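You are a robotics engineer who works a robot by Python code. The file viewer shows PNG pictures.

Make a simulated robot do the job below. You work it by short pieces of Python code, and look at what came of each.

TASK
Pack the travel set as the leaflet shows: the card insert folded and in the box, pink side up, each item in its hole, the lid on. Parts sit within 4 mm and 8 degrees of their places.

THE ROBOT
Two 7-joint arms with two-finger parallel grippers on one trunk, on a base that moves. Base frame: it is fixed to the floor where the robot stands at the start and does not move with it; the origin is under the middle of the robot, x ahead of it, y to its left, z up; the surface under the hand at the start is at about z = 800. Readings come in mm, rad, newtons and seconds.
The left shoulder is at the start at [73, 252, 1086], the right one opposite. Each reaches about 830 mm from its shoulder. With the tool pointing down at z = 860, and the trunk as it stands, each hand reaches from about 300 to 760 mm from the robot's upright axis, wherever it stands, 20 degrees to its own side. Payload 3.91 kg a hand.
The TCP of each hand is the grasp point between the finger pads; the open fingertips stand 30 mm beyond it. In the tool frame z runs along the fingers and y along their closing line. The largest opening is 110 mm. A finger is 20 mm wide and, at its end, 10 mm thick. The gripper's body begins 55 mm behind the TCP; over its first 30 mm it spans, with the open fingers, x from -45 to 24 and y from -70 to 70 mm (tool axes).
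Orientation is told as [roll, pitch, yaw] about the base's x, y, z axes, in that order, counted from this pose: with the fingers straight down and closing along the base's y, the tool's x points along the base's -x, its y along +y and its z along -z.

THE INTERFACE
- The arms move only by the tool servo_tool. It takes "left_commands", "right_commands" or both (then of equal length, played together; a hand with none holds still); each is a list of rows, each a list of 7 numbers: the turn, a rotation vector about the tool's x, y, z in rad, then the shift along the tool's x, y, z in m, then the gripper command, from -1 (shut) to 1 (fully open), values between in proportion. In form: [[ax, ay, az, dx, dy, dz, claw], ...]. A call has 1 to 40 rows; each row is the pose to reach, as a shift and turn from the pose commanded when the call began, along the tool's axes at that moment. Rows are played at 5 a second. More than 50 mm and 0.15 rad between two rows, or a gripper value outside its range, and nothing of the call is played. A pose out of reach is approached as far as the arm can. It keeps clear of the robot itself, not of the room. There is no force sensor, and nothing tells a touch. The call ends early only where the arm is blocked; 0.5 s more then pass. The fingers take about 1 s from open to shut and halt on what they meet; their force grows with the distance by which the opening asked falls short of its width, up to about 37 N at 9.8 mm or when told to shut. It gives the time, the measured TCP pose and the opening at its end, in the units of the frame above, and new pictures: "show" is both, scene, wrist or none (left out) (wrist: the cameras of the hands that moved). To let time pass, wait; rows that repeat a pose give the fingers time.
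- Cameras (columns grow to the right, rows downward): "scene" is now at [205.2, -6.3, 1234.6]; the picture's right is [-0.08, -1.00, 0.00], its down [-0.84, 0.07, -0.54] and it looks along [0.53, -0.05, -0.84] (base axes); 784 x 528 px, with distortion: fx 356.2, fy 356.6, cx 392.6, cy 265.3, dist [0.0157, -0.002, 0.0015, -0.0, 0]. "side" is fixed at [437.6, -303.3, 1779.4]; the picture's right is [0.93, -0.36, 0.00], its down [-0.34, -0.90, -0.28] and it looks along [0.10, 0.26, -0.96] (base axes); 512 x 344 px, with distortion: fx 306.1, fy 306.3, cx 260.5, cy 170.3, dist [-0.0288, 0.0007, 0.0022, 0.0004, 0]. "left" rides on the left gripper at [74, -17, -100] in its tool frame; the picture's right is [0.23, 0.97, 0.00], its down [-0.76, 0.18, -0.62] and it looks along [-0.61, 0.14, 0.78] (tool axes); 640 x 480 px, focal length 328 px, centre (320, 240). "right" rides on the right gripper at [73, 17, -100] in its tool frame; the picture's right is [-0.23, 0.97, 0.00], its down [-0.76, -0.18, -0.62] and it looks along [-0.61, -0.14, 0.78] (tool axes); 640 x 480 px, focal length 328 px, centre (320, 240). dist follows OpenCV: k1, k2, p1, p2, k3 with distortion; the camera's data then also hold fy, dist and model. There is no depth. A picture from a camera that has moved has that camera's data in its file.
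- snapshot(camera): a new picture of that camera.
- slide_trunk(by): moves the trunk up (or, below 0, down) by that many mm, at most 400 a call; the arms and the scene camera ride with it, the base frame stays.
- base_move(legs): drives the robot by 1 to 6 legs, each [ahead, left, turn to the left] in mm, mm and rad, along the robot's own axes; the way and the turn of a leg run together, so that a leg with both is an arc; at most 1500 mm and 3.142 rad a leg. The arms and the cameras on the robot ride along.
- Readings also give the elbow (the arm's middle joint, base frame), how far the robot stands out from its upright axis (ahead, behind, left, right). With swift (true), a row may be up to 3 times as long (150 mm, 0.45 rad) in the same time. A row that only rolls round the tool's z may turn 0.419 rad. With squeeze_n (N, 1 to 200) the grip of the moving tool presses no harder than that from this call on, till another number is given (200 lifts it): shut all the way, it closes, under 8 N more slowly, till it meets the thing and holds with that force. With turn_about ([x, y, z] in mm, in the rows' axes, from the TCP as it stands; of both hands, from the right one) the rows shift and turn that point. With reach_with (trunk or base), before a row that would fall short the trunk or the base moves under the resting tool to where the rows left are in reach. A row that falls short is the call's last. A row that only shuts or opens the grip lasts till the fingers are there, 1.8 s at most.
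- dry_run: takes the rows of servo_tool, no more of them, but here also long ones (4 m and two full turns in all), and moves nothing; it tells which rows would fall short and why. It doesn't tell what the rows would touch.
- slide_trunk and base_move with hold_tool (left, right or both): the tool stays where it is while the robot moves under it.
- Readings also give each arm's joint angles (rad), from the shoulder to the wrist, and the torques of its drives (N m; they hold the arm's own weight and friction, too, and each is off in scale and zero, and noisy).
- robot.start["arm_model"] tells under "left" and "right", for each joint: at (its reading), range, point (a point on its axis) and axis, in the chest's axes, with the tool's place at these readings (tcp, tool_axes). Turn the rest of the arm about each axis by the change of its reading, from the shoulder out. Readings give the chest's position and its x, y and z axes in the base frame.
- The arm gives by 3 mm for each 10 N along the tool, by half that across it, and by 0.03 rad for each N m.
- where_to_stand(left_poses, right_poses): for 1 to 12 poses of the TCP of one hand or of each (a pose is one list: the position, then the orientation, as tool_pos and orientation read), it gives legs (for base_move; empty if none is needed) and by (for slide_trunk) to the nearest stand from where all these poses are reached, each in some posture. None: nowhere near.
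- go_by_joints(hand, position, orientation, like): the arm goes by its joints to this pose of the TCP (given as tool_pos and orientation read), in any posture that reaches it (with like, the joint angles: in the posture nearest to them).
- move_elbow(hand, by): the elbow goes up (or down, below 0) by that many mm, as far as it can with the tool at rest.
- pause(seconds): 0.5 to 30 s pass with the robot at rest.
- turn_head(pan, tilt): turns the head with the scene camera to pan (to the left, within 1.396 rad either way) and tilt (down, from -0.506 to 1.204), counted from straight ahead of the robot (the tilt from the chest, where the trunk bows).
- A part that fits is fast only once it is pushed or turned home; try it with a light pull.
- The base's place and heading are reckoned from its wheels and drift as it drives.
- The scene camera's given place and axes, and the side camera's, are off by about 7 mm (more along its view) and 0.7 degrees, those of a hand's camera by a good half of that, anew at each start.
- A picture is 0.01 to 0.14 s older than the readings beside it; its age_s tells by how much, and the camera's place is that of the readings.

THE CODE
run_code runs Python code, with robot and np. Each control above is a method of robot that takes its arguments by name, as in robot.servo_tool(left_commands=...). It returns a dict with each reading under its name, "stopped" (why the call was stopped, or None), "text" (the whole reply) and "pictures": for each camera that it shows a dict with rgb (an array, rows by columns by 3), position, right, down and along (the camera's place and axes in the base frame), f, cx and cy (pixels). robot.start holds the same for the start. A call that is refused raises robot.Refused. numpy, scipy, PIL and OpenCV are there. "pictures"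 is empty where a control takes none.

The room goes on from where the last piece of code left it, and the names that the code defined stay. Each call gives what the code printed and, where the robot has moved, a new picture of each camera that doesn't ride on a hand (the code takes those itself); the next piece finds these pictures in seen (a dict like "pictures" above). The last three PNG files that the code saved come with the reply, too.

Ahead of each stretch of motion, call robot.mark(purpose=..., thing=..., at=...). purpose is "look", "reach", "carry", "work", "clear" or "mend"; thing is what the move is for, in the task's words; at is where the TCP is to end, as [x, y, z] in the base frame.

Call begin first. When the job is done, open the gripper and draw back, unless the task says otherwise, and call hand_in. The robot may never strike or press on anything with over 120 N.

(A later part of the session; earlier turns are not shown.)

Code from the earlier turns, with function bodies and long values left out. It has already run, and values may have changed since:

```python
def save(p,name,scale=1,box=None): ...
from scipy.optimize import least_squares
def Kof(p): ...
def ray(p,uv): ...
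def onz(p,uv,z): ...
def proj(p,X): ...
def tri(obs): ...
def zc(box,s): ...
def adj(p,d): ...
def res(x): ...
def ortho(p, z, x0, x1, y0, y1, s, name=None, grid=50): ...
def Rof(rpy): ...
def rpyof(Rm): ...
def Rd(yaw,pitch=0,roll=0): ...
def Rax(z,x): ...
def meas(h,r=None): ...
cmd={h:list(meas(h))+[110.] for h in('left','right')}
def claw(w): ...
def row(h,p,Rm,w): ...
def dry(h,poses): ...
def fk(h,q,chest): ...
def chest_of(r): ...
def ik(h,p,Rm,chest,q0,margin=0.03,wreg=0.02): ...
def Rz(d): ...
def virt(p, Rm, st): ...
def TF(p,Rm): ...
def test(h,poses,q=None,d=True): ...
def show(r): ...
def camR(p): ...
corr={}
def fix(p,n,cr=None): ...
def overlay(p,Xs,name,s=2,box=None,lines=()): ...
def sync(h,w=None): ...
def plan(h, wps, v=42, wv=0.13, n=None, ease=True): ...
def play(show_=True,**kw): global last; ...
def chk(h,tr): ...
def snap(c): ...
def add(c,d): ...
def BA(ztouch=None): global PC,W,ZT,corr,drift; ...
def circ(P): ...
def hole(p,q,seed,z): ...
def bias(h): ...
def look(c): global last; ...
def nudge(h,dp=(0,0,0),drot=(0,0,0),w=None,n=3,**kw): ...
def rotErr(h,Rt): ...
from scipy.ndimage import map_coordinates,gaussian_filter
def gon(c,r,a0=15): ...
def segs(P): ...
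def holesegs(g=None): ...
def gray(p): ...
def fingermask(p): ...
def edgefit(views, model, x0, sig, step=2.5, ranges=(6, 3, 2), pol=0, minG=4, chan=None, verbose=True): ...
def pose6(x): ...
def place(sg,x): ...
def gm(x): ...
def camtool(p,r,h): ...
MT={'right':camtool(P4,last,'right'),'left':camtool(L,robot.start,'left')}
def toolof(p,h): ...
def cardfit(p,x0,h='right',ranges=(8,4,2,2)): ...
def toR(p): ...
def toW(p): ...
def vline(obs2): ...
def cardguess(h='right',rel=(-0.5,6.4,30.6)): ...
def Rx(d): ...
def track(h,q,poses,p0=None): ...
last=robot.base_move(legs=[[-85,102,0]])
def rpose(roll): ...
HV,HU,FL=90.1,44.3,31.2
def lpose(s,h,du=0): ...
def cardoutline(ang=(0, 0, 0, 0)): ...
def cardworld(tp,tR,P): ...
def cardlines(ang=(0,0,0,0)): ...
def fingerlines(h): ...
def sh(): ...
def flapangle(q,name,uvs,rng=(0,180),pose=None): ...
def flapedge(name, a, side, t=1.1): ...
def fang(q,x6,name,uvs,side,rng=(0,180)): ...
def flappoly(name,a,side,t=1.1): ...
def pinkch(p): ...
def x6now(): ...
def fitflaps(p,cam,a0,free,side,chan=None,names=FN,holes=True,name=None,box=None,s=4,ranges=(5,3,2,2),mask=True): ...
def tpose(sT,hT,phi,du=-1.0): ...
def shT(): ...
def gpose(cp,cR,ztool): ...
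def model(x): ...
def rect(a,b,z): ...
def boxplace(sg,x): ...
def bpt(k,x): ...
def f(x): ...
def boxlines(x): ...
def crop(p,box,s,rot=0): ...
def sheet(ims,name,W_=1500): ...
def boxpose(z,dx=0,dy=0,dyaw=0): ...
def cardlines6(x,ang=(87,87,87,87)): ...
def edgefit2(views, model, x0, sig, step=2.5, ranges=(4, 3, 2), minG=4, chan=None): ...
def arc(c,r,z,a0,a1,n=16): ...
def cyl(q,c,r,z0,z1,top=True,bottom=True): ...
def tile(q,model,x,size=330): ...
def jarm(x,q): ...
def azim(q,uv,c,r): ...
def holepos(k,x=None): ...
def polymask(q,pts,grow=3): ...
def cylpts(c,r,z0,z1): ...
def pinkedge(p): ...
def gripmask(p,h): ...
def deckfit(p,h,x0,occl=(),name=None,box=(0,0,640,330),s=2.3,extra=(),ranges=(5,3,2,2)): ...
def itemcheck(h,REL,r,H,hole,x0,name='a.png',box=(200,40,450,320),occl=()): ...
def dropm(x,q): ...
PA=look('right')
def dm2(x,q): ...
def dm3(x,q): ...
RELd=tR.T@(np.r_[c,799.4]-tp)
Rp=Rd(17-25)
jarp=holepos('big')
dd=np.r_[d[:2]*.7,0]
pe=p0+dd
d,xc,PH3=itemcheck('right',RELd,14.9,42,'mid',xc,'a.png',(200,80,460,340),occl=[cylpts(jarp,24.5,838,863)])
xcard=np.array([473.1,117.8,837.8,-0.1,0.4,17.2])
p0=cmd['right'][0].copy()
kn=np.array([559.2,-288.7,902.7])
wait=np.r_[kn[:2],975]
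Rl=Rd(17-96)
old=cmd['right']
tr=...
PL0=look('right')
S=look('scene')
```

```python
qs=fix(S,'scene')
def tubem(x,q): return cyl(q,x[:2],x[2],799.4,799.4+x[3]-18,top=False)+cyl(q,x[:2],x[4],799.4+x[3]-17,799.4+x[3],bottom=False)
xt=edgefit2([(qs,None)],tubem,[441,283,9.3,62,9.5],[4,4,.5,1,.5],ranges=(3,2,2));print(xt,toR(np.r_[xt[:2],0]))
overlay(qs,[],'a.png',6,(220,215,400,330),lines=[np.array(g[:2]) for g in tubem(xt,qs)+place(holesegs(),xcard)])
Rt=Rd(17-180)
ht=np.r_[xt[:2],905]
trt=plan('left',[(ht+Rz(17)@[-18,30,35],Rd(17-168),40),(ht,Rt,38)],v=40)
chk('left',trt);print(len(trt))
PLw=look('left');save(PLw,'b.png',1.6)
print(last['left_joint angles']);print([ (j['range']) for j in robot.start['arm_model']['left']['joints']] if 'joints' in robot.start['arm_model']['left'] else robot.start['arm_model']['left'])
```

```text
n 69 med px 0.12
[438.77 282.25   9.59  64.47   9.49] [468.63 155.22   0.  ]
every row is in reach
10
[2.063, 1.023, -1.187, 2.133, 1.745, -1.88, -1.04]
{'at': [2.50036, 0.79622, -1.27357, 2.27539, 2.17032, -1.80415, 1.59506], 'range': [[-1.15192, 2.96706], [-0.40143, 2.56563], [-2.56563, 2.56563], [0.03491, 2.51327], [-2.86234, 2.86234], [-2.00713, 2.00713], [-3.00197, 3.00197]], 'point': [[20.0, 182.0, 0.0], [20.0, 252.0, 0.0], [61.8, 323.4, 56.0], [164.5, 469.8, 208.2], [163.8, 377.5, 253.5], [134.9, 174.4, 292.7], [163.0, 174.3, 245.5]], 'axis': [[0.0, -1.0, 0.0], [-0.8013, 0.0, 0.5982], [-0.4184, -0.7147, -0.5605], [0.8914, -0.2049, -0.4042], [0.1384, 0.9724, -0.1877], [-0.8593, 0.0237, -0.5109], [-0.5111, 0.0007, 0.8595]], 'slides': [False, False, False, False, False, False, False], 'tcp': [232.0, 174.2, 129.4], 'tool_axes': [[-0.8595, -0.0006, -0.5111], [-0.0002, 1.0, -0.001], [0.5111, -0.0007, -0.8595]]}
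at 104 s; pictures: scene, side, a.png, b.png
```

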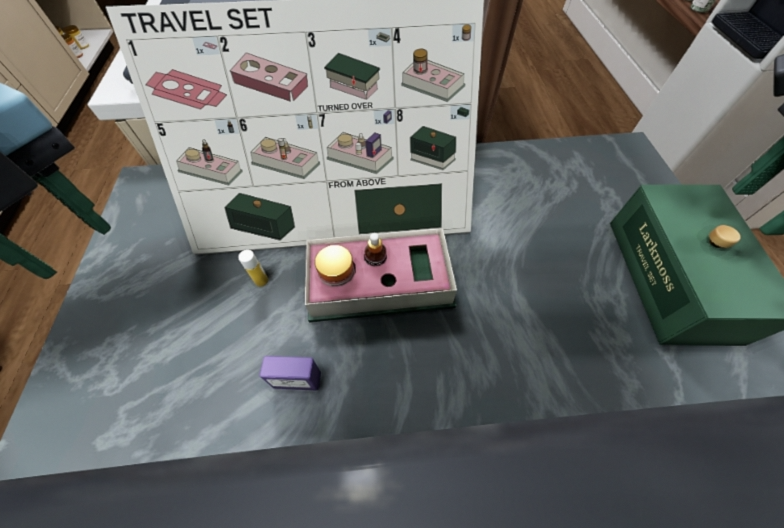

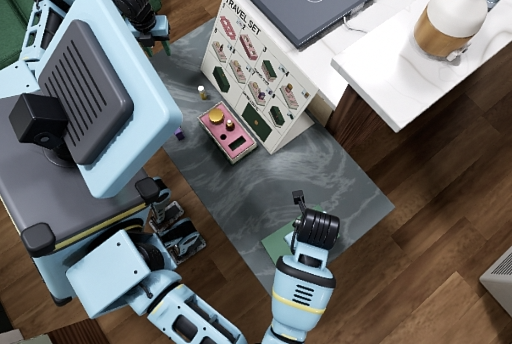

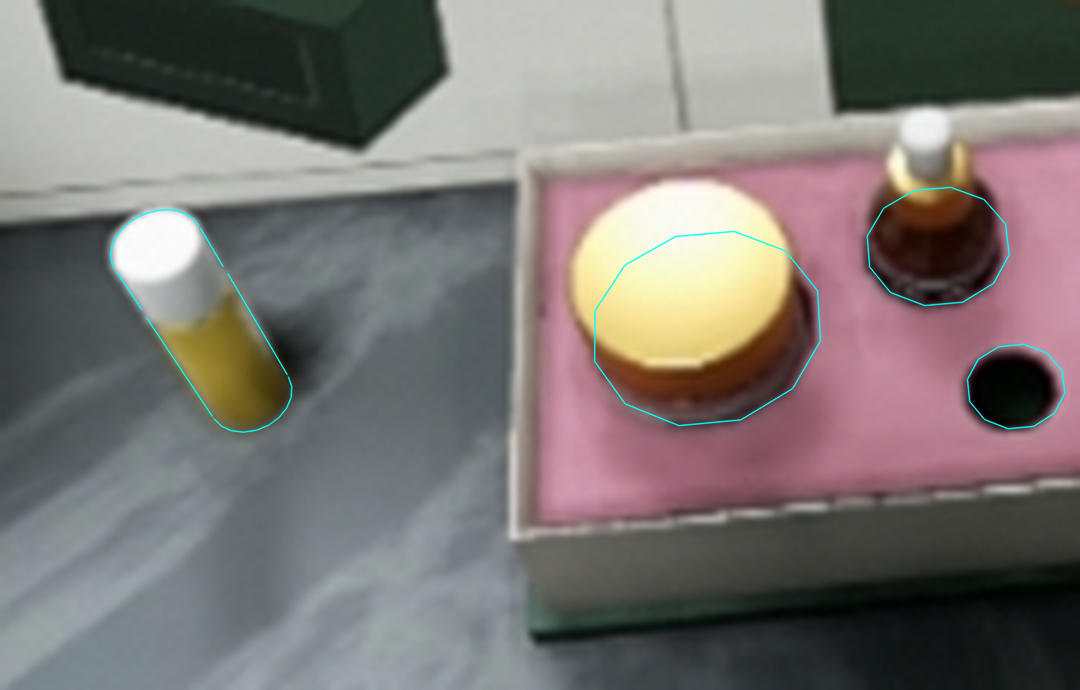

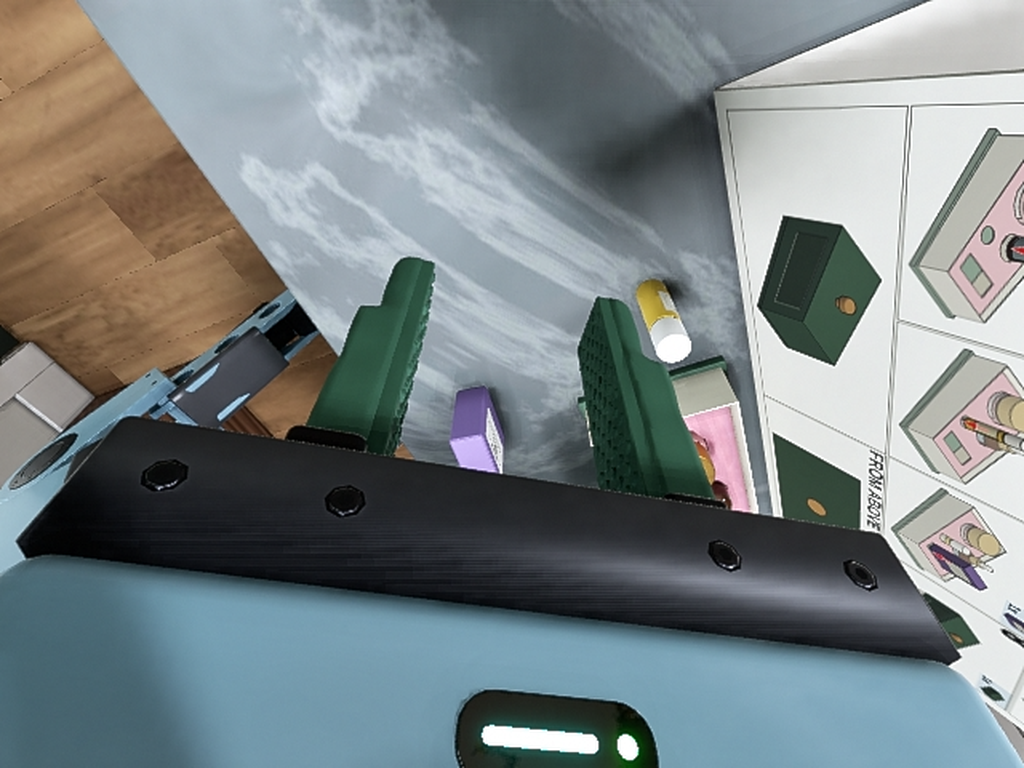

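```python
robot.mark(purpose='reach',thing='tube',at=[439.3,282.5,873])
ht=np.array([439.3,282.5,905])
trt=plan('left',[(ht+Rz(17)@[-18,30,35],Rd(17-168),40),(ht,Rt,38)],v=40)
play(left=trt+[trt[-1]])
PT=look('left');q=fix(PT,'left');print(toolof(PT,'left')[0])
overlay(q,[],'a.png',1.8,None,lines=[np.array(g[:2]) for g in tubem(xt,q)+place(holesegs(),xcard)+place(segs(rect(HU,HV,0)),xcard)])
```

```text
left N 11 t 106.3 [441.1 284.7 907.5] [  -0.34    0.17 -162.72] w 38.8 err [1.8 2.2 2.5] [ 0.38 -0.06  0.28] q [ 1.97  0.68 -1.38  1.95  1.5  -1.71 -1.87]
[441.15 285.34 906.64]
at 106 s; pictures: scene, side, a.png
```

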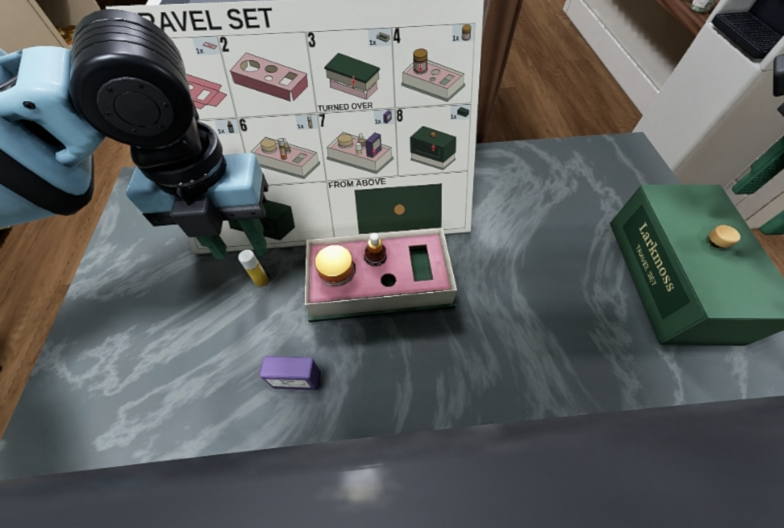

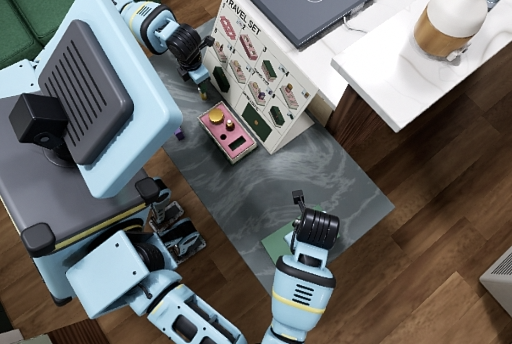

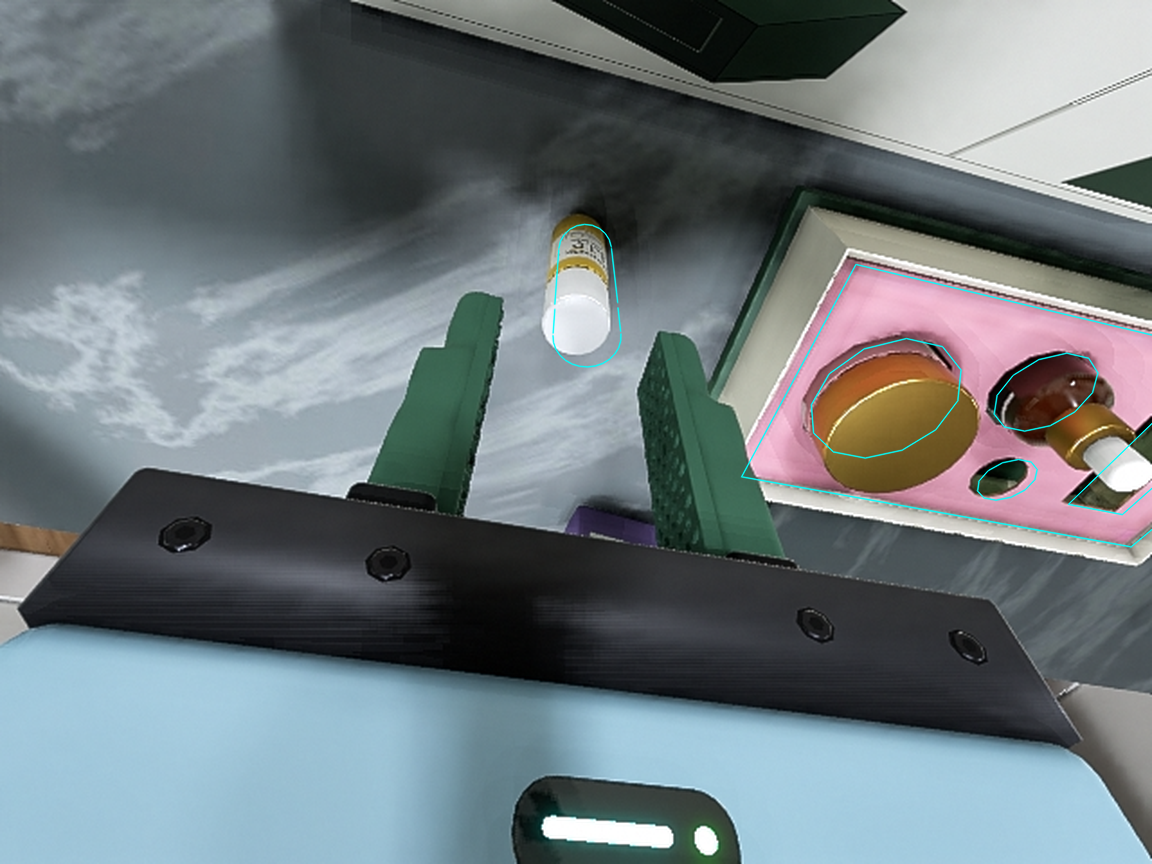

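```python
print(corr['left']*[1,1,1,1000,1000,1000],corr['right']*[1,1,1,1000,1000,1000],MT)
def fingl(p,h,w=None):
    tp,tR=toolof(p,h);w=last[h+'_width'] if w is None else w;L=[]
    for sg in(-1,1):
        L.append(np.array([tp+tR@[a,sg*(w/2+b),c] for a,b,c in[(10,0,-30),(10,0,30),(-10,0,30),(-10,0,-30)]]))
        L.append(np.array([tp+tR@[a,sg*(w/2+b),c] for a,b,c in[(10,0,30),(10,10,30),(10,10,0)]]))
    return L
overlay(fix(PT,'left'),[],'a.png',5,(190,130,440,330),lines=fingl(PT,'left'))
overlay(fix(PA,'right'),[],'b.png',5,(200,130,450,330),lines=fingl(PA,'right',36.0))
```

```text
[ 0.07 -1.26 -3.    0.95 -1.84  0.84] [ 1.18 -1.49 -7.76 -3.11  0.65  2.14] {'right': (array([ 73.83,  16.21, -99.29]), array([[-0.23, -0.76, -0.61],
       [ 0.97, -0.18, -0.14],
       [ 0.  , -0.62,  0.78]])), 'left': (array([  72.66,  -18.15, -101.1 ]), array([[ 0.23, -0.76, -0.61],
       [ 0.97,  0.18,  0.14],
       [ 0.  , -0.62,  0.78]]))}
at 106 s; pictures: a.png, b.png
```

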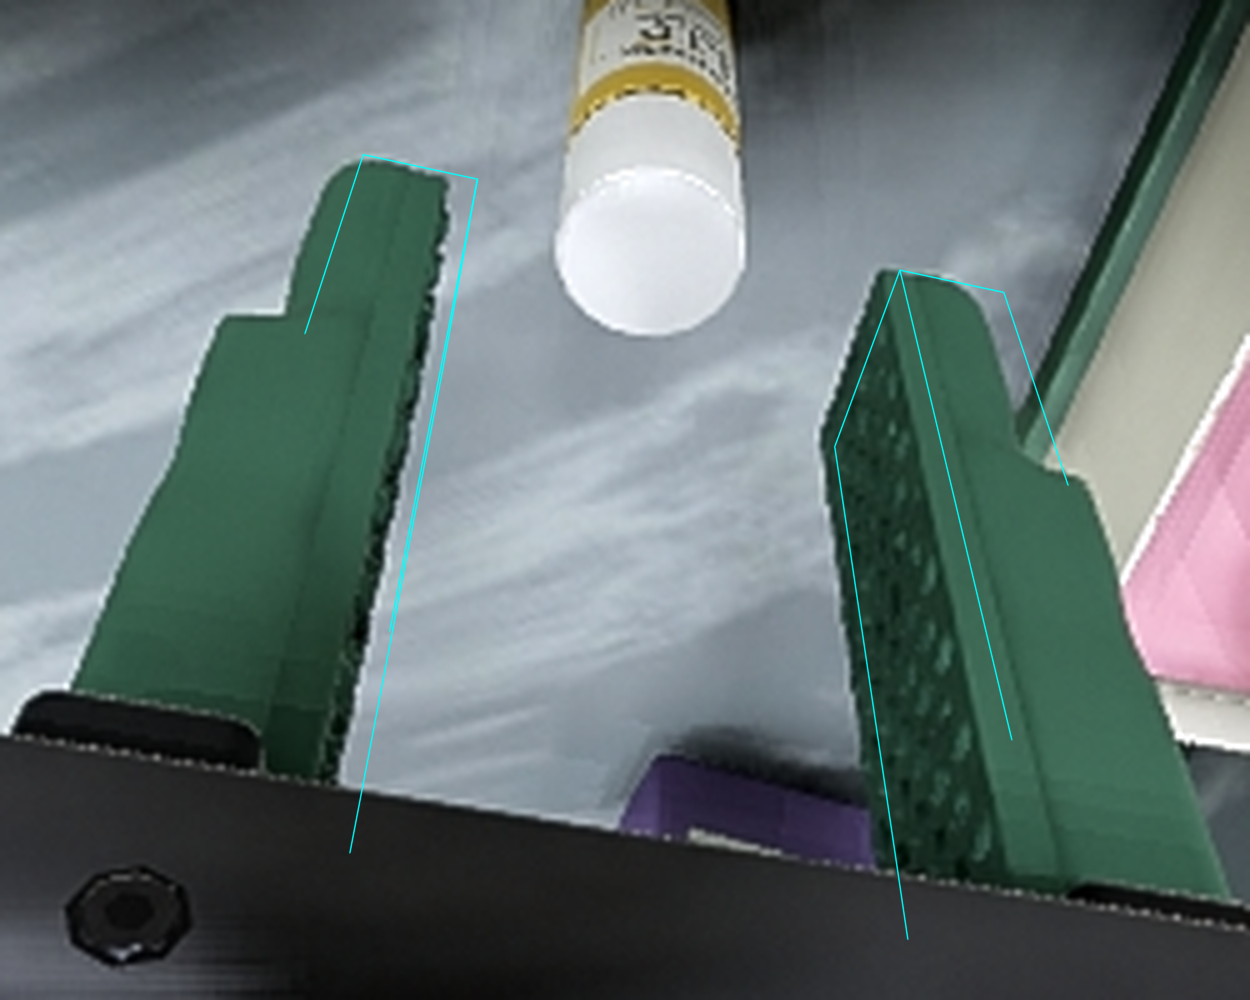

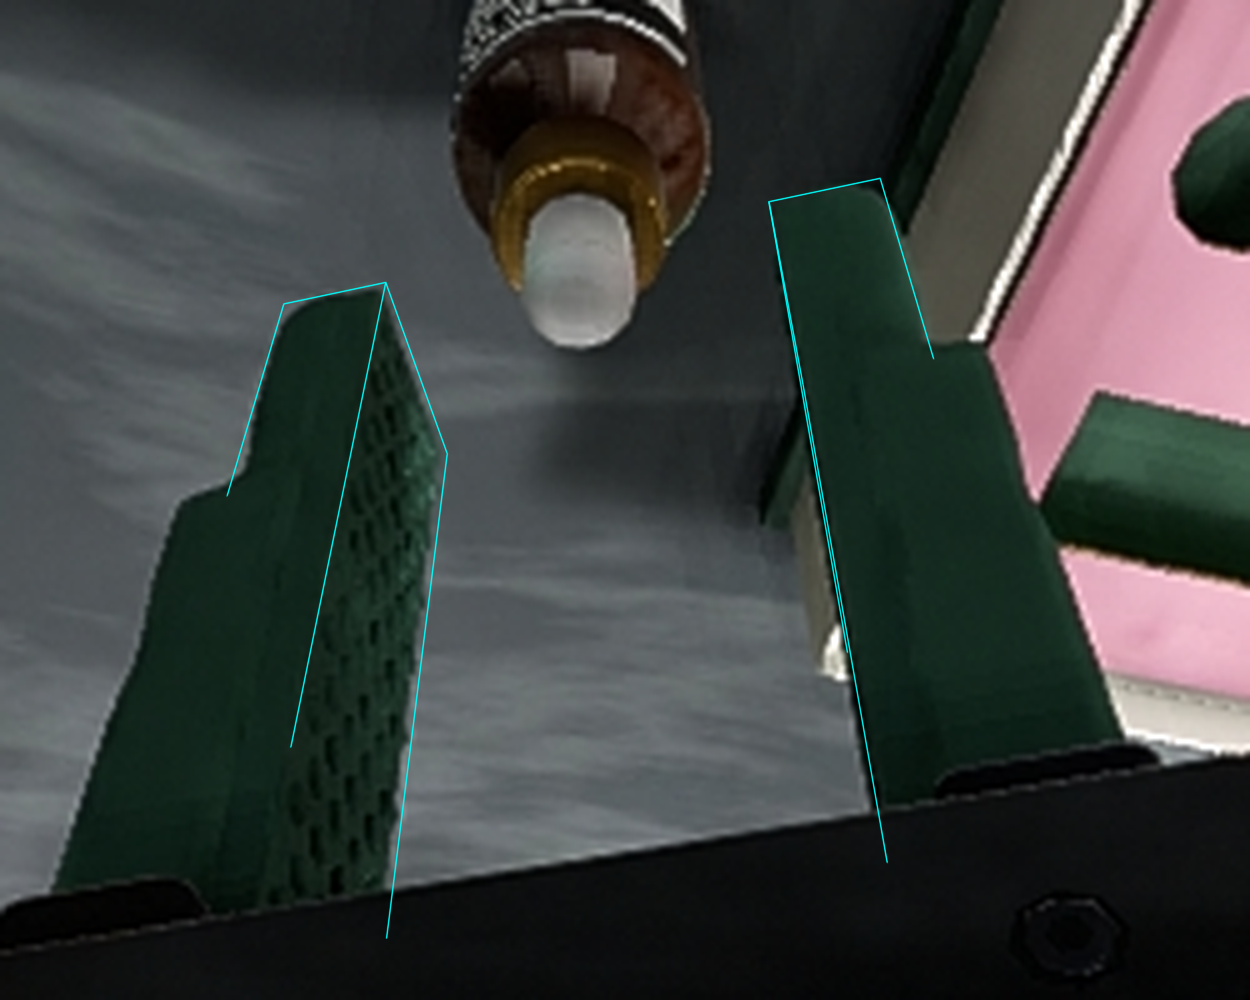

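```python
def edgepts(q,mask,sg,rg,G,minG=4,step=2.5):
    dat=[];h,w=G.shape
    for s in sg:
        a,b=s[:2];pl=s[2] if len(s)>2 else 0
        n=max(1,int(np.linalg.norm(b-a)/step));ts=(np.arange(n)+.5)/n
        Xs=a+ts[:,None]*(b-a);U=proj(q,Xs);d=np.diff(proj(q,[a,b]),axis=0)[0];d/=np.linalg.norm(d)+1e-9;nn=np.array([-d[1],d[0]])
        for X_,u in zip(Xs,U):
            if not(rg+2<u[0]<w-rg-3 and rg+2<u[1]<h-rg-3): continue
            if mask is not None and mask[int(u[1]),int(u[0])]: continue
            o=np.arange(-rg-1,rg+1.01,.25);pp=u+o[:,None]*nn
            pr=np.mean([map_coordinates(G,(pp+k*d)[:,::-1].T,order=1) for k in(-1,0,1)],0)
            g=pr[4:]-pr[:-4];g=np.abs(g) if pl==0 else g*pl;i=g.argmax()
            if g[i]<minG or i==0 or i==len(g)-1: continue
            lo,hi=max(0,i-3),min(len(g),i+4);ww=np.clip(g[lo:hi]-.6*g[i],0,None);oo=(ww*o[2:-2][lo:hi]).sum()/ww.sum()
            dat.append((X_,u+oo*nn,nn))
    return dat
def fingsegs(p,h,w):
    tp,tR=toolof(p,h);T=lambda a,b,c:tp+tR@[a,b,c];s=1 if h=='left' else -1
    near=-s;far=s
    return [(T(10,near*w/2,26),T(10,near*w/2,-25)),(T(10,near*(w/2+1),30),T(10,near*(w/2+6),30)),(T(10,near*(w/2+10),22),T(10,near*(w/2+10),6)),
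            (T(-10,far*w/2,26),T(-10,far*w/2,-15)),(T(8,far*w/2,30),T(-8,far*w/2,30)),(T(10,far*(w/2+1),30),T(10,far*(w/2+6),30)),(T(10,far*(w/2+10),22),T(10,far*(w/2+10),6))]
drp=holepos('mid');jarp=holepos('big')
OCC=[cylpts(jarp,24.5,838,863),np.r_[cylpts(drp,15,838,855),cylpts(drp,9.5,855,870)],cylpts(drp,6,860,885)]
def calib(P,h,w,c0,xcd,occ,rgs=(6,3,2,2)):
    c=c0.copy();Gd=gaussian_filter(P['rgb'].astype(float)@[1.3,-.6,.3],.5);Gg=gaussian_filter(P['rgb'].astype(float)[...,0],.5)
    sg=place([(a,b,1) for a,b in holesegs()]+[(np.array(a,float),np.array(b,float),-1) for a,b in segs(rect(HU,HV,0))],xcd)
    for rg in rgs:
        q=fix(P,h,c);m=gripmask(P,h)|pinkedge(P)
        for o in occ: m|=polymask(q,o,2)
        D=edgepts(q,m,sg,rg,Gd);F=edgepts(q,None,fingsegs(P,h,w),rg,Gg,step=1.5)
        XD,UD,ND=[np.array([d[k] for d in D]) for k in range(3)];XF,UF,NF=[np.array([d[k] for d in F]) for k in range(3)]
        def f(x):
            q=fix(P,h,x[:6]);return np.r_[((proj(q,XD+x[6:9])-UD)*ND).sum(1)/.5,((proj(q,XF)-UF)*NF).sum(1)/.8,x[:6]/[3,3,6,.008,.008,.008],x[6:9]/.25]
        s=least_squares(f,np.r_[c,0,0,0],loss='cauchy',x_scale=[1,1,1,.003,.003,.003,1,1,1]);c=s.x[:6]
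    print(len(D),len(F),np.median(np.abs(s.fun[:len(D)]))*.5,np.median(np.abs(s.fun[len(D):len(D)+len(F)]))*.8,c*[1,1,1,1e3,1e3,1e3],s.x[6:]);return c
c0=corr['left']+[2,0,0,0,0,0]
cl=calib(PT,'left',38.8,c0,xcard,OCC)
q=fix(PT,'left',cl)
overlay(q,[],'a.png',3,(190,90,640,330),lines=fingl(PT,'left')+[np.array(g[:2]) for g in tubem(xt,q)+place(holesegs(),xcard)+place(segs(rect(HU,HV,0)),xcard)])
```

```text
158 88 0.14722409652759366 0.4027448144550825 [ 1.84 -1.56 -4.39 -5.8  -4.3  -1.5 ] [ 0.59  1.08 -0.03]
at 106 s; pictures: a.png
```

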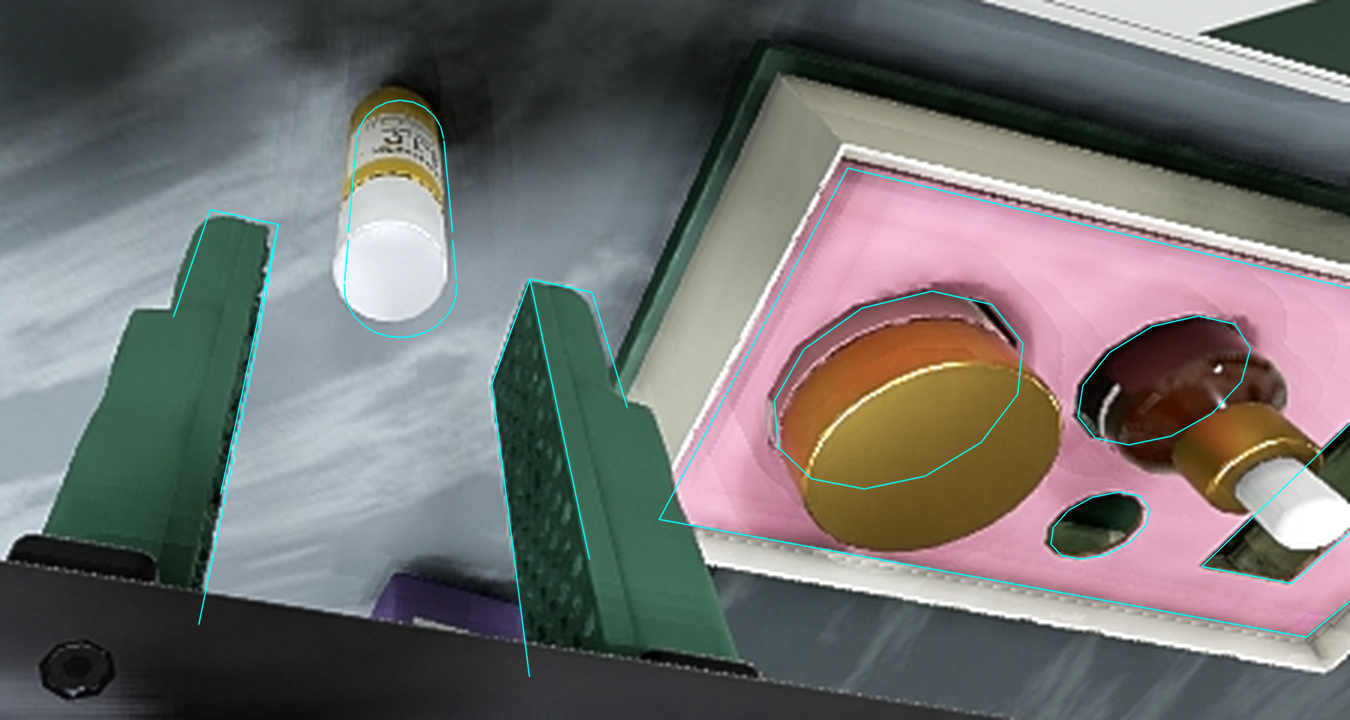

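```python
corr_left_old=corr['left'].copy();corr['left']=cl
q=fix(PT,'left')
xt2=edgefit2([(q,None)],tubem,[441,284.8,9.5,64,9.5],[4,4,.5,1.5,.5],ranges=(3,2,2));print(xt2)
tp,tR=toolof(PT,'left');print(tR.T@(np.r_[xt2[:2],853]-tp))
overlay(q,[],'a.png',7,(280,100,370,215),lines=[np.array(g[:2]) for g in tubem(xt2,q)])
print(azim(q,(327,135),xt2[:2],9.5))
```

```text
n 68 med px 0.24
[440.54 285.03   9.51  64.1    9.44]
[-0.86  0.19 53.63]
(np.float64(349.6), np.float64(825.5))
at 106 s; pictures: a.png
```

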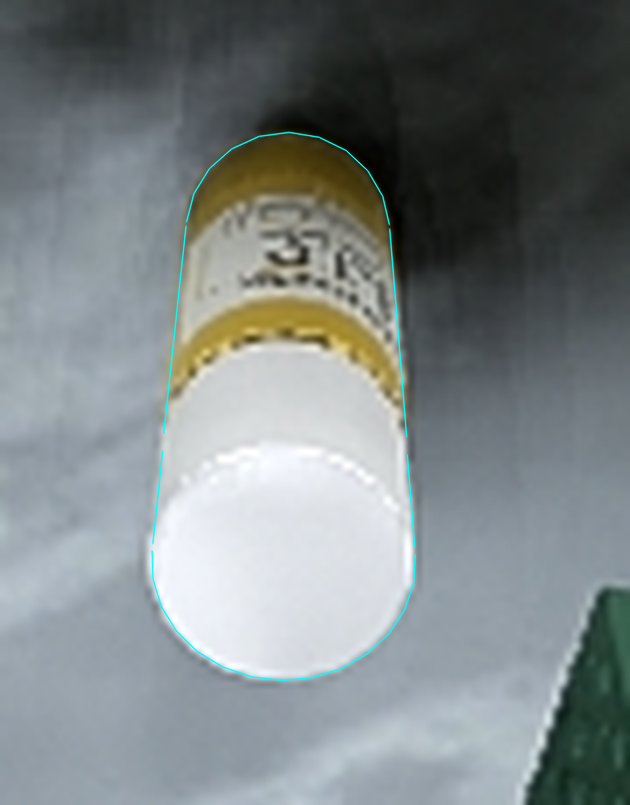

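```python
tgt=np.array([440.5,285.0,873.0])
g=tgt-[1.2,1.8,1.8]
play(left=plan('left',[(g+[0,0,14],None,34),(g,None,29)],v=14))
e=tgt-meas('left')[0];print(e)
g=g+np.r_[np.clip(e[:2],-2,2)*.8,0]
play(left=[(g,Rt,24),(g,Rt,0)],squeeze_n=20)
PTG=look('left');q=fix(PTG,'left');tp,tR=toolof(PTG,'left');print(tp)
def tubem2(x,q): return cyl(q,x[:2],9.5,799.4,799.4+38,top=False)+cyl(q,x[:2],9.45,799.4+x[2]-.5,799.4+x[2],bottom=False)[2:][4:10]
xt3=edgefit2([(q,None)],tubem2,[440.5,285,64.1],[4,4,.5],ranges=(3,2,2));print(xt3)
RELt=tR.T@(np.r_[xt3[:2],799.4]-tp);print(RELt)
overlay(q,[],'a.png',6,(260,110,390,260),lines=[np.array(g_[:2]) for g_ in tubem2(xt3,q)]+fingl(PTG,'left'))
```

```text
left N 5 t 108.0 [439.4 284.5 871.5] [   0.      0.06 -162.78] w 28.9 err [0.1 1.3 0.3] [ 0.02 -0.05  0.22] q [ 1.9   0.68 -1.41  1.95  1.44 -1.66 -1.89]
[1.1 0.5 1.5]
left N 2 t 108.8 [439.8 285.6 873.4] [   0.      0.06 -162.78] w 18.1 err [-0.38  2.    2.2 ] [ 0.02 -0.05  0.22] q [ 1.9   0.68 -1.41  1.95  1.44 -1.66 -1.89]
[440.95 283.33 872.55]
n 42 med px 0.28
[439.7  282.73  64.33]
[-1.36  0.03 73.15]
at 109 s; pictures: scene, side, a.png
```

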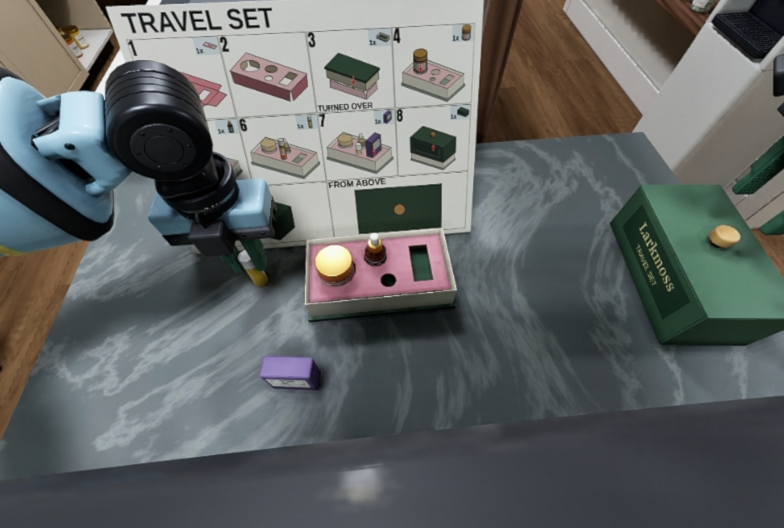

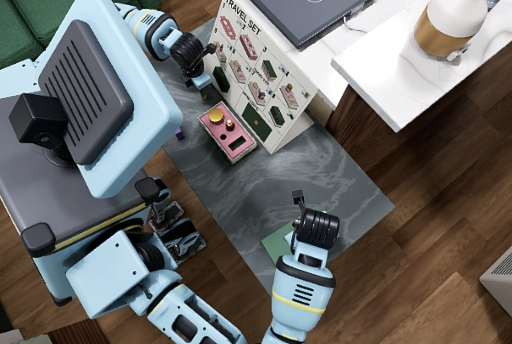

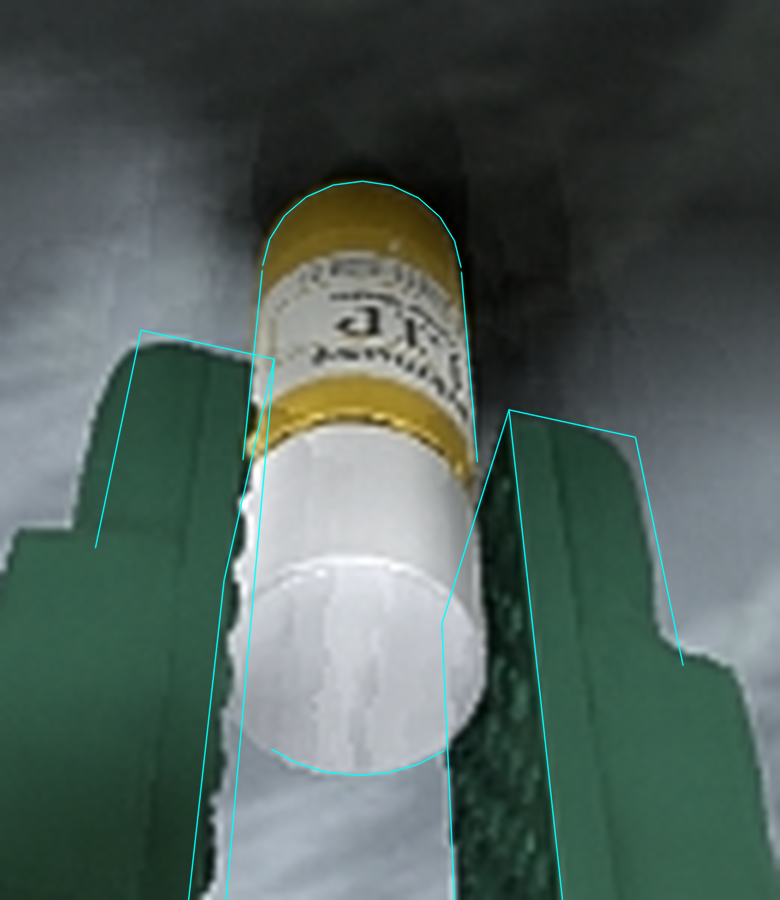

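```python
print(azim(q,(328.3,165.8),xt3[:2],9.5))
Rp=Rd(17+5)
hp=holepos('small');hov=hp+[0,0,6]-Rp@RELt;print(hp,hov)
g=cmd['left'][0].copy()
trc=plan('left',[(g+[0,0,22],Rd(17-178),0),(toW([462,140,936]),Rd(17-145),0),(toW([446,75,950]),Rd(17-90),0),(toW([432,5,948]),Rd(17-35),0),(hov+[0,2,14],Rd(17-3),0),(hov,Rp,0)],v=24,wv=.14)
chk('left',trc);print(len(trc))
for t in trc: print(toR(t[0]+t[1]@RELt))
print(toR(jarp),toR(drp),toR(hp))
```

```text
(np.float64(346.8), np.float64(829.5))
[455.26  99.44 837.98] [454.01  98.91 917.13]
left hand would fall short: row 25, 26 (row 25: joint 7 at its end (1 is at the shoulder); short by 3.0 mm and 1.623 rad; another posture of the arm reaches the last pose; with reach_with the robot looks for a place from which the rows are in reach)
26
[469.01 156.06 804.71]
[469.01 156.   821.19]
[468.   154.29 835.64]
[465.8  150.49 847.66]
[463.21 145.36 856.77]
[461.04 139.69 862.52]
[459.33 133.21 865.97]
[457.34 125.02 869.04]
[455.15 115.56 871.69]
[452.84 105.27 873.85]
[450.5   94.59 875.47]
[448.22  83.97 876.49]
[446.07  73.86 876.85]
[443.98  63.82 876.81]
[441.82  53.27 876.69]
[439.69  42.53 876.49]
[437.67  31.91 876.2 ]
[435.84  21.73 875.83]
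[434.29  12.29 875.37]
[433.09   3.9  874.82]
[432.45  -4.22 873.15]
[432.23 -12.12 869.64]
[432.05 -18.67 864.49]
[431.53 -22.72 857.92]
[431.05 -24.16 848.03]
[430.95 -24.42 843.98]
[453.42  42.44 837.7 ] [469.67 -10.28 837.68] [430.95 -24.42 837.98]
at 109 s; pictures: scene, side
```

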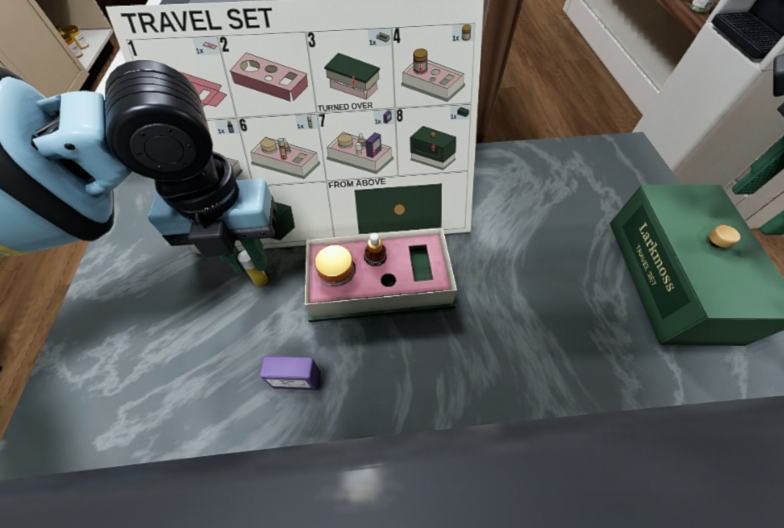

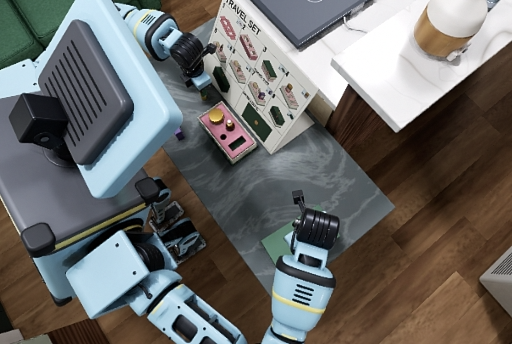

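```python
Rp=Rd(17-3)
hov=hp+[0,0,6]-Rp@RELt
trc=plan('left',[(g+[0,0,22],Rd(17-178),0),(toW([462,140,936]),Rd(17-145),0),(toW([446,75,950]),Rd(17-92),0),(toW([432,5,948]),Rd(17-40),0),(hov+[0,2,14],Rd(17-10),0),(hov,Rp,0)],v=24,wv=.14)
txt=robot.dry_run(left_commands=[row('left',*t) for t in trc])['text'];print(txt)
if 'every row' in txt:
    robot.mark(purpose='carry',thing='tube',at=(hov-[0,0,35]).tolist())
    play(left=trc+[trc[-1]])
    d,xc,PH=itemcheck('left',RELt,9.5,64,'small',xcard,'a.png',(200,40,450,300),occl=OCC)
    print(toolof(PH,'left')[0]);save(PH,'b.png',1.6)
```

```text
every row is in reach
left N 26 t 114.2 [455.6  99.7 917.6] [ 0.23  0.06 13.92] w 17.9 err [1.65 0.61 0.47] [ 0.21  0.11 -0.08] q [ 2.09  0.18 -1.5   1.76  1.57 -1.64  1.53]
n 249 med px 0.15
card [473.65 119.57 838.44  -0.31   0.16  17.22] hole-item [-0.48  0.36 -5.83] [0.39 0.43 5.83]
[454.96 100.07 917.54]
at 114 s; pictures: scene, side, a.png, b.png
```

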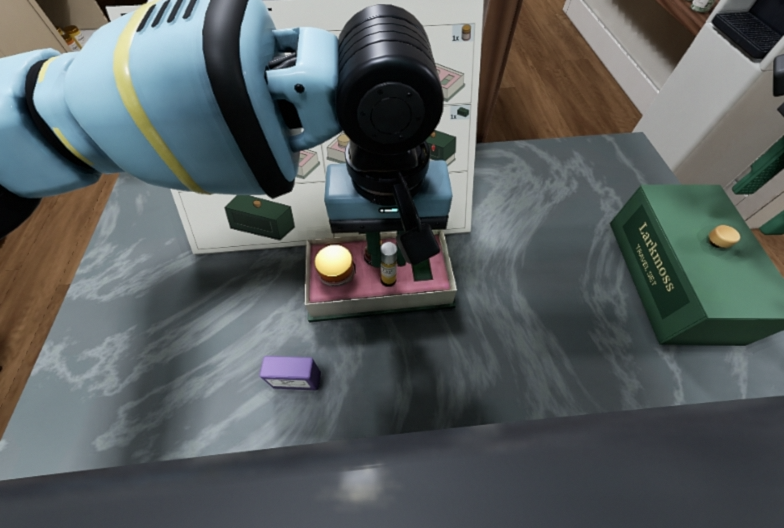

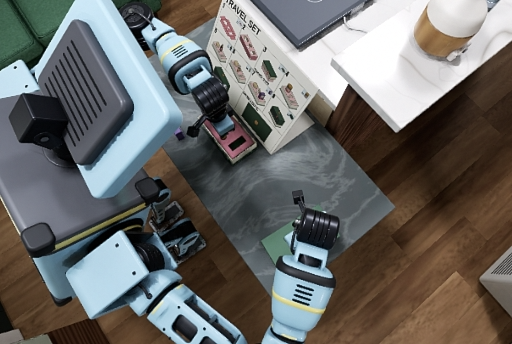

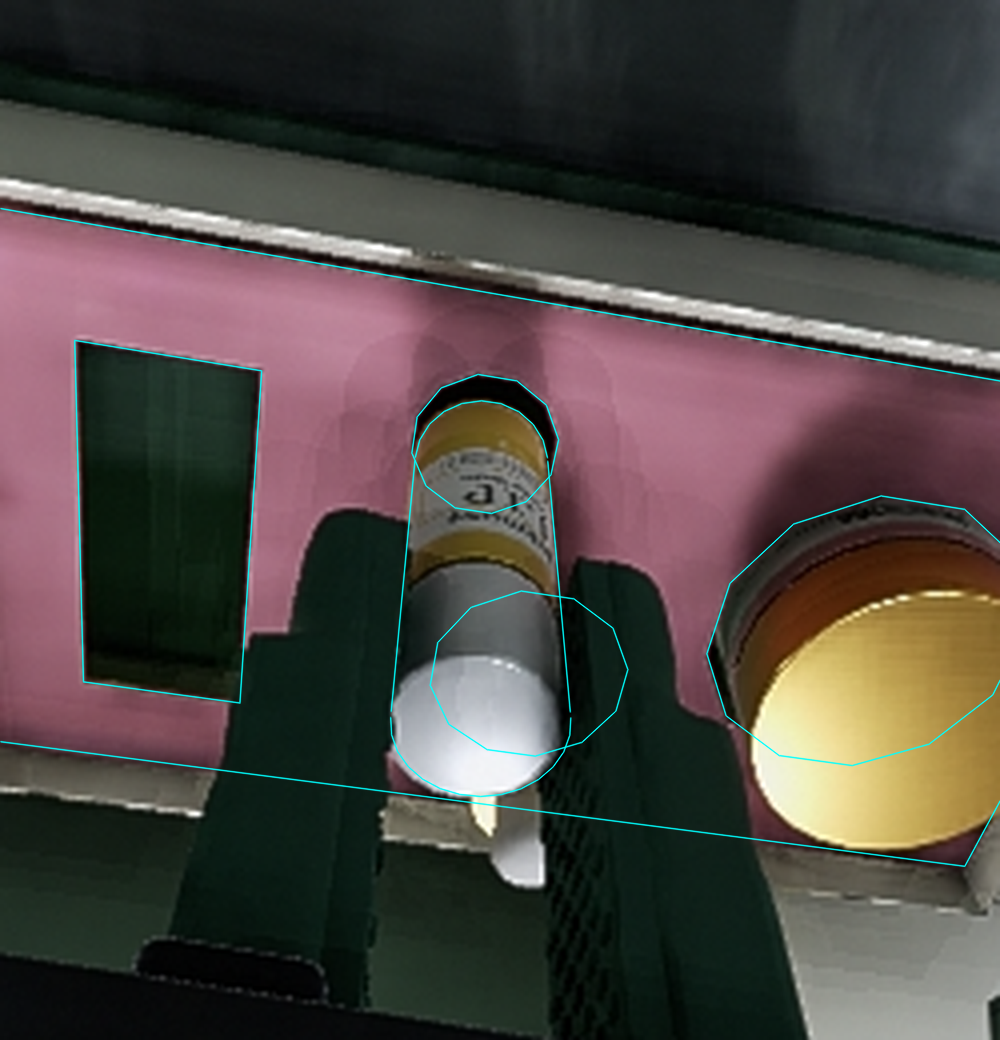

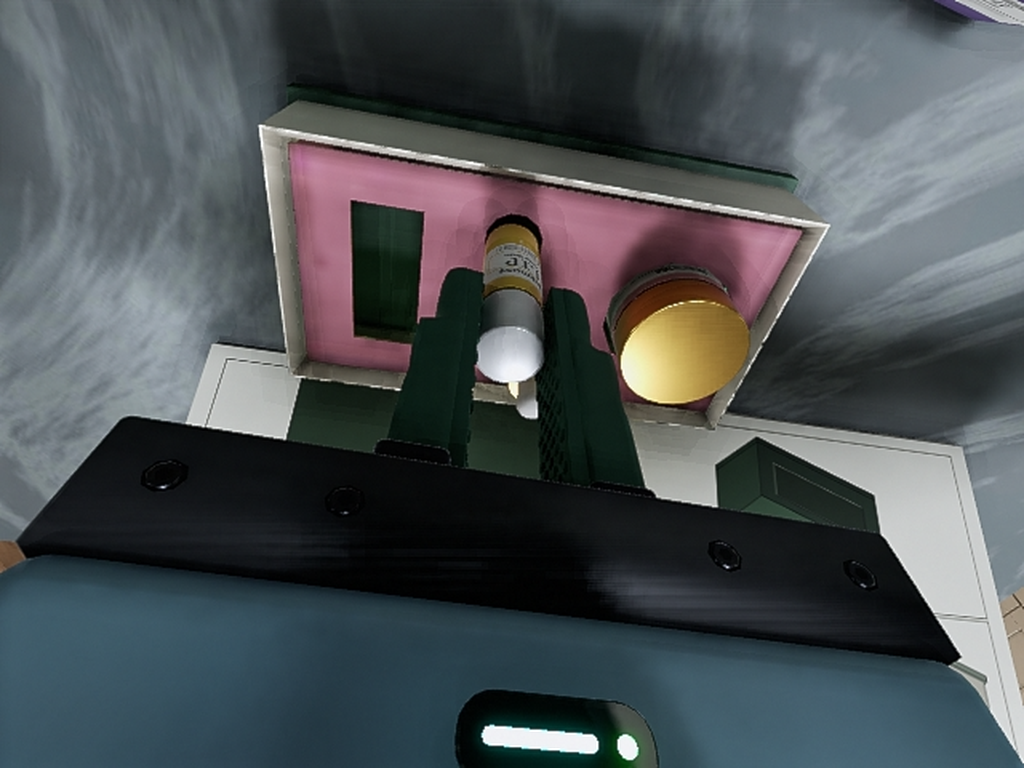

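```python
p0=cmd['left'][0].copy();dd=np.r_[d[:2]*.6,0]
play(left=plan('left',[(p0+dd+[0,0,-3],None,0),(p0+dd+[0,0,-11],None,0)],n=5))
d,xc,PH2=itemcheck('left',RELt,9.5,64,'small',xc,'a.png',(220,60,430,290),occl=OCC)
print(toolof(PH2,'left')[0],cmd['left'][0])
```

```text
left N 5 t 115.4 [454.2  99.9 906.6] [ 0.23  0.06 13.81] w 17.9 err [0.54 0.6  0.47] [ 0.21  0.11 -0.19] q [ 2.07  0.18 -1.52  1.76  1.55 -1.63  1.53]
n 235 med px 0.14
card [472.99 119.93 839.29  -0.38   0.49  17.16] hole-item [-0.35  0.44  4.75] [ 0.24  0.54 -4.75]
[454.38 100.29 907.96] [453.66  99.3  906.13]
at 115 s; pictures: scene, side, a.png
```

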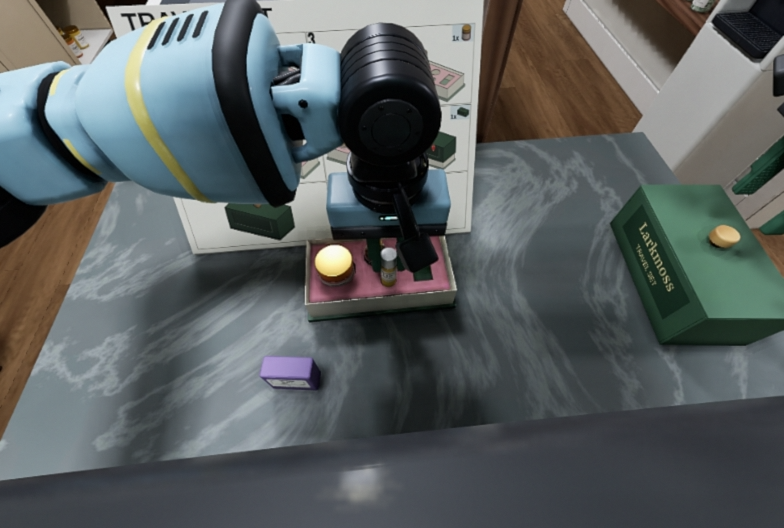

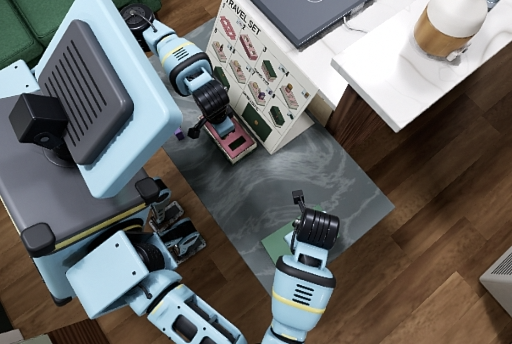

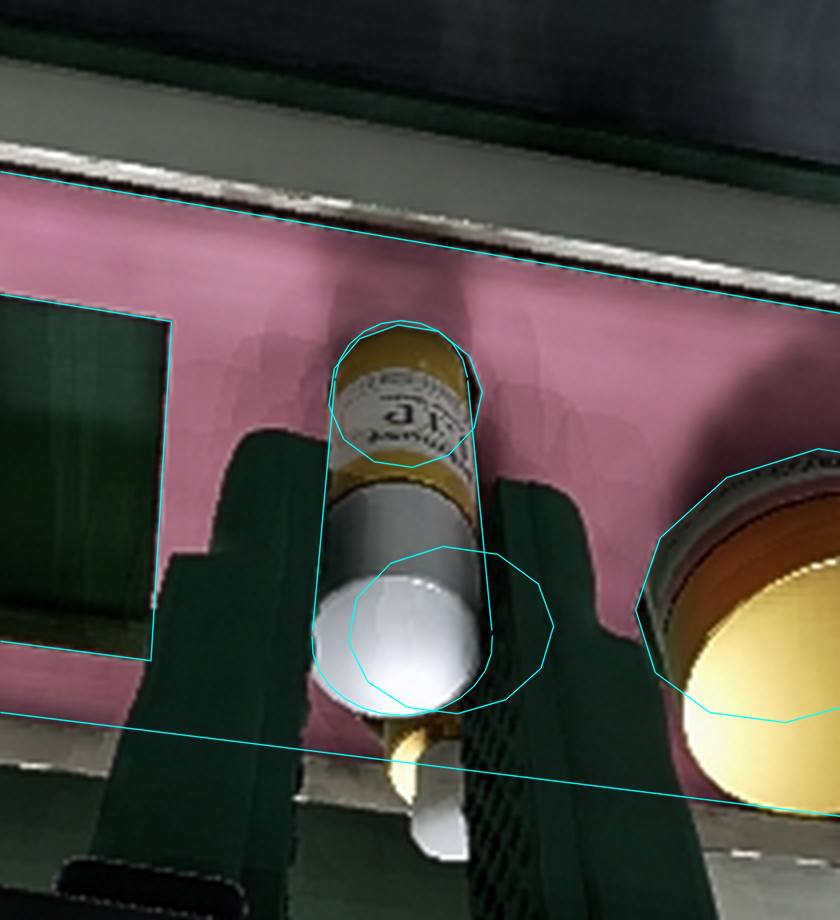

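```python
p0=cmd['left'][0].copy();dd=np.r_[d[:2]*.7,0];pe=p0+dd;pe[2]=879.6
play(left=plan('left',[(p0+dd+[0,0,-6],None,0),(pe,None,0)],n=6))
d,xc,PH3=itemcheck('left',RELt,9.5,64,'small',xc,'a.png',(200,80,460,340),occl=OCC)
print(toolof(PH3,'left')[0],cmd['left'][0])
```

```text
left N 6 t 116.7 [455.6 100.1 879.4] [ 0.29  0.06 13.81] w 17.9 err [ 2.18  0.49 -0.2 ] [ 0.26  0.12 -0.19] q [ 2.03  0.18 -1.55  1.76  1.5  -1.59  1.52]
n 234 med px 0.14
card [472.57 118.85 837.51  -0.25  -0.05  17.31] hole-item [-0.21 -0.64 31.85] [  0.34  -0.39 -31.85]
[453.73 100.34 878.84] [453.42  99.61 879.6 ]
at 117 s; pictures: scene, side, a.png
```

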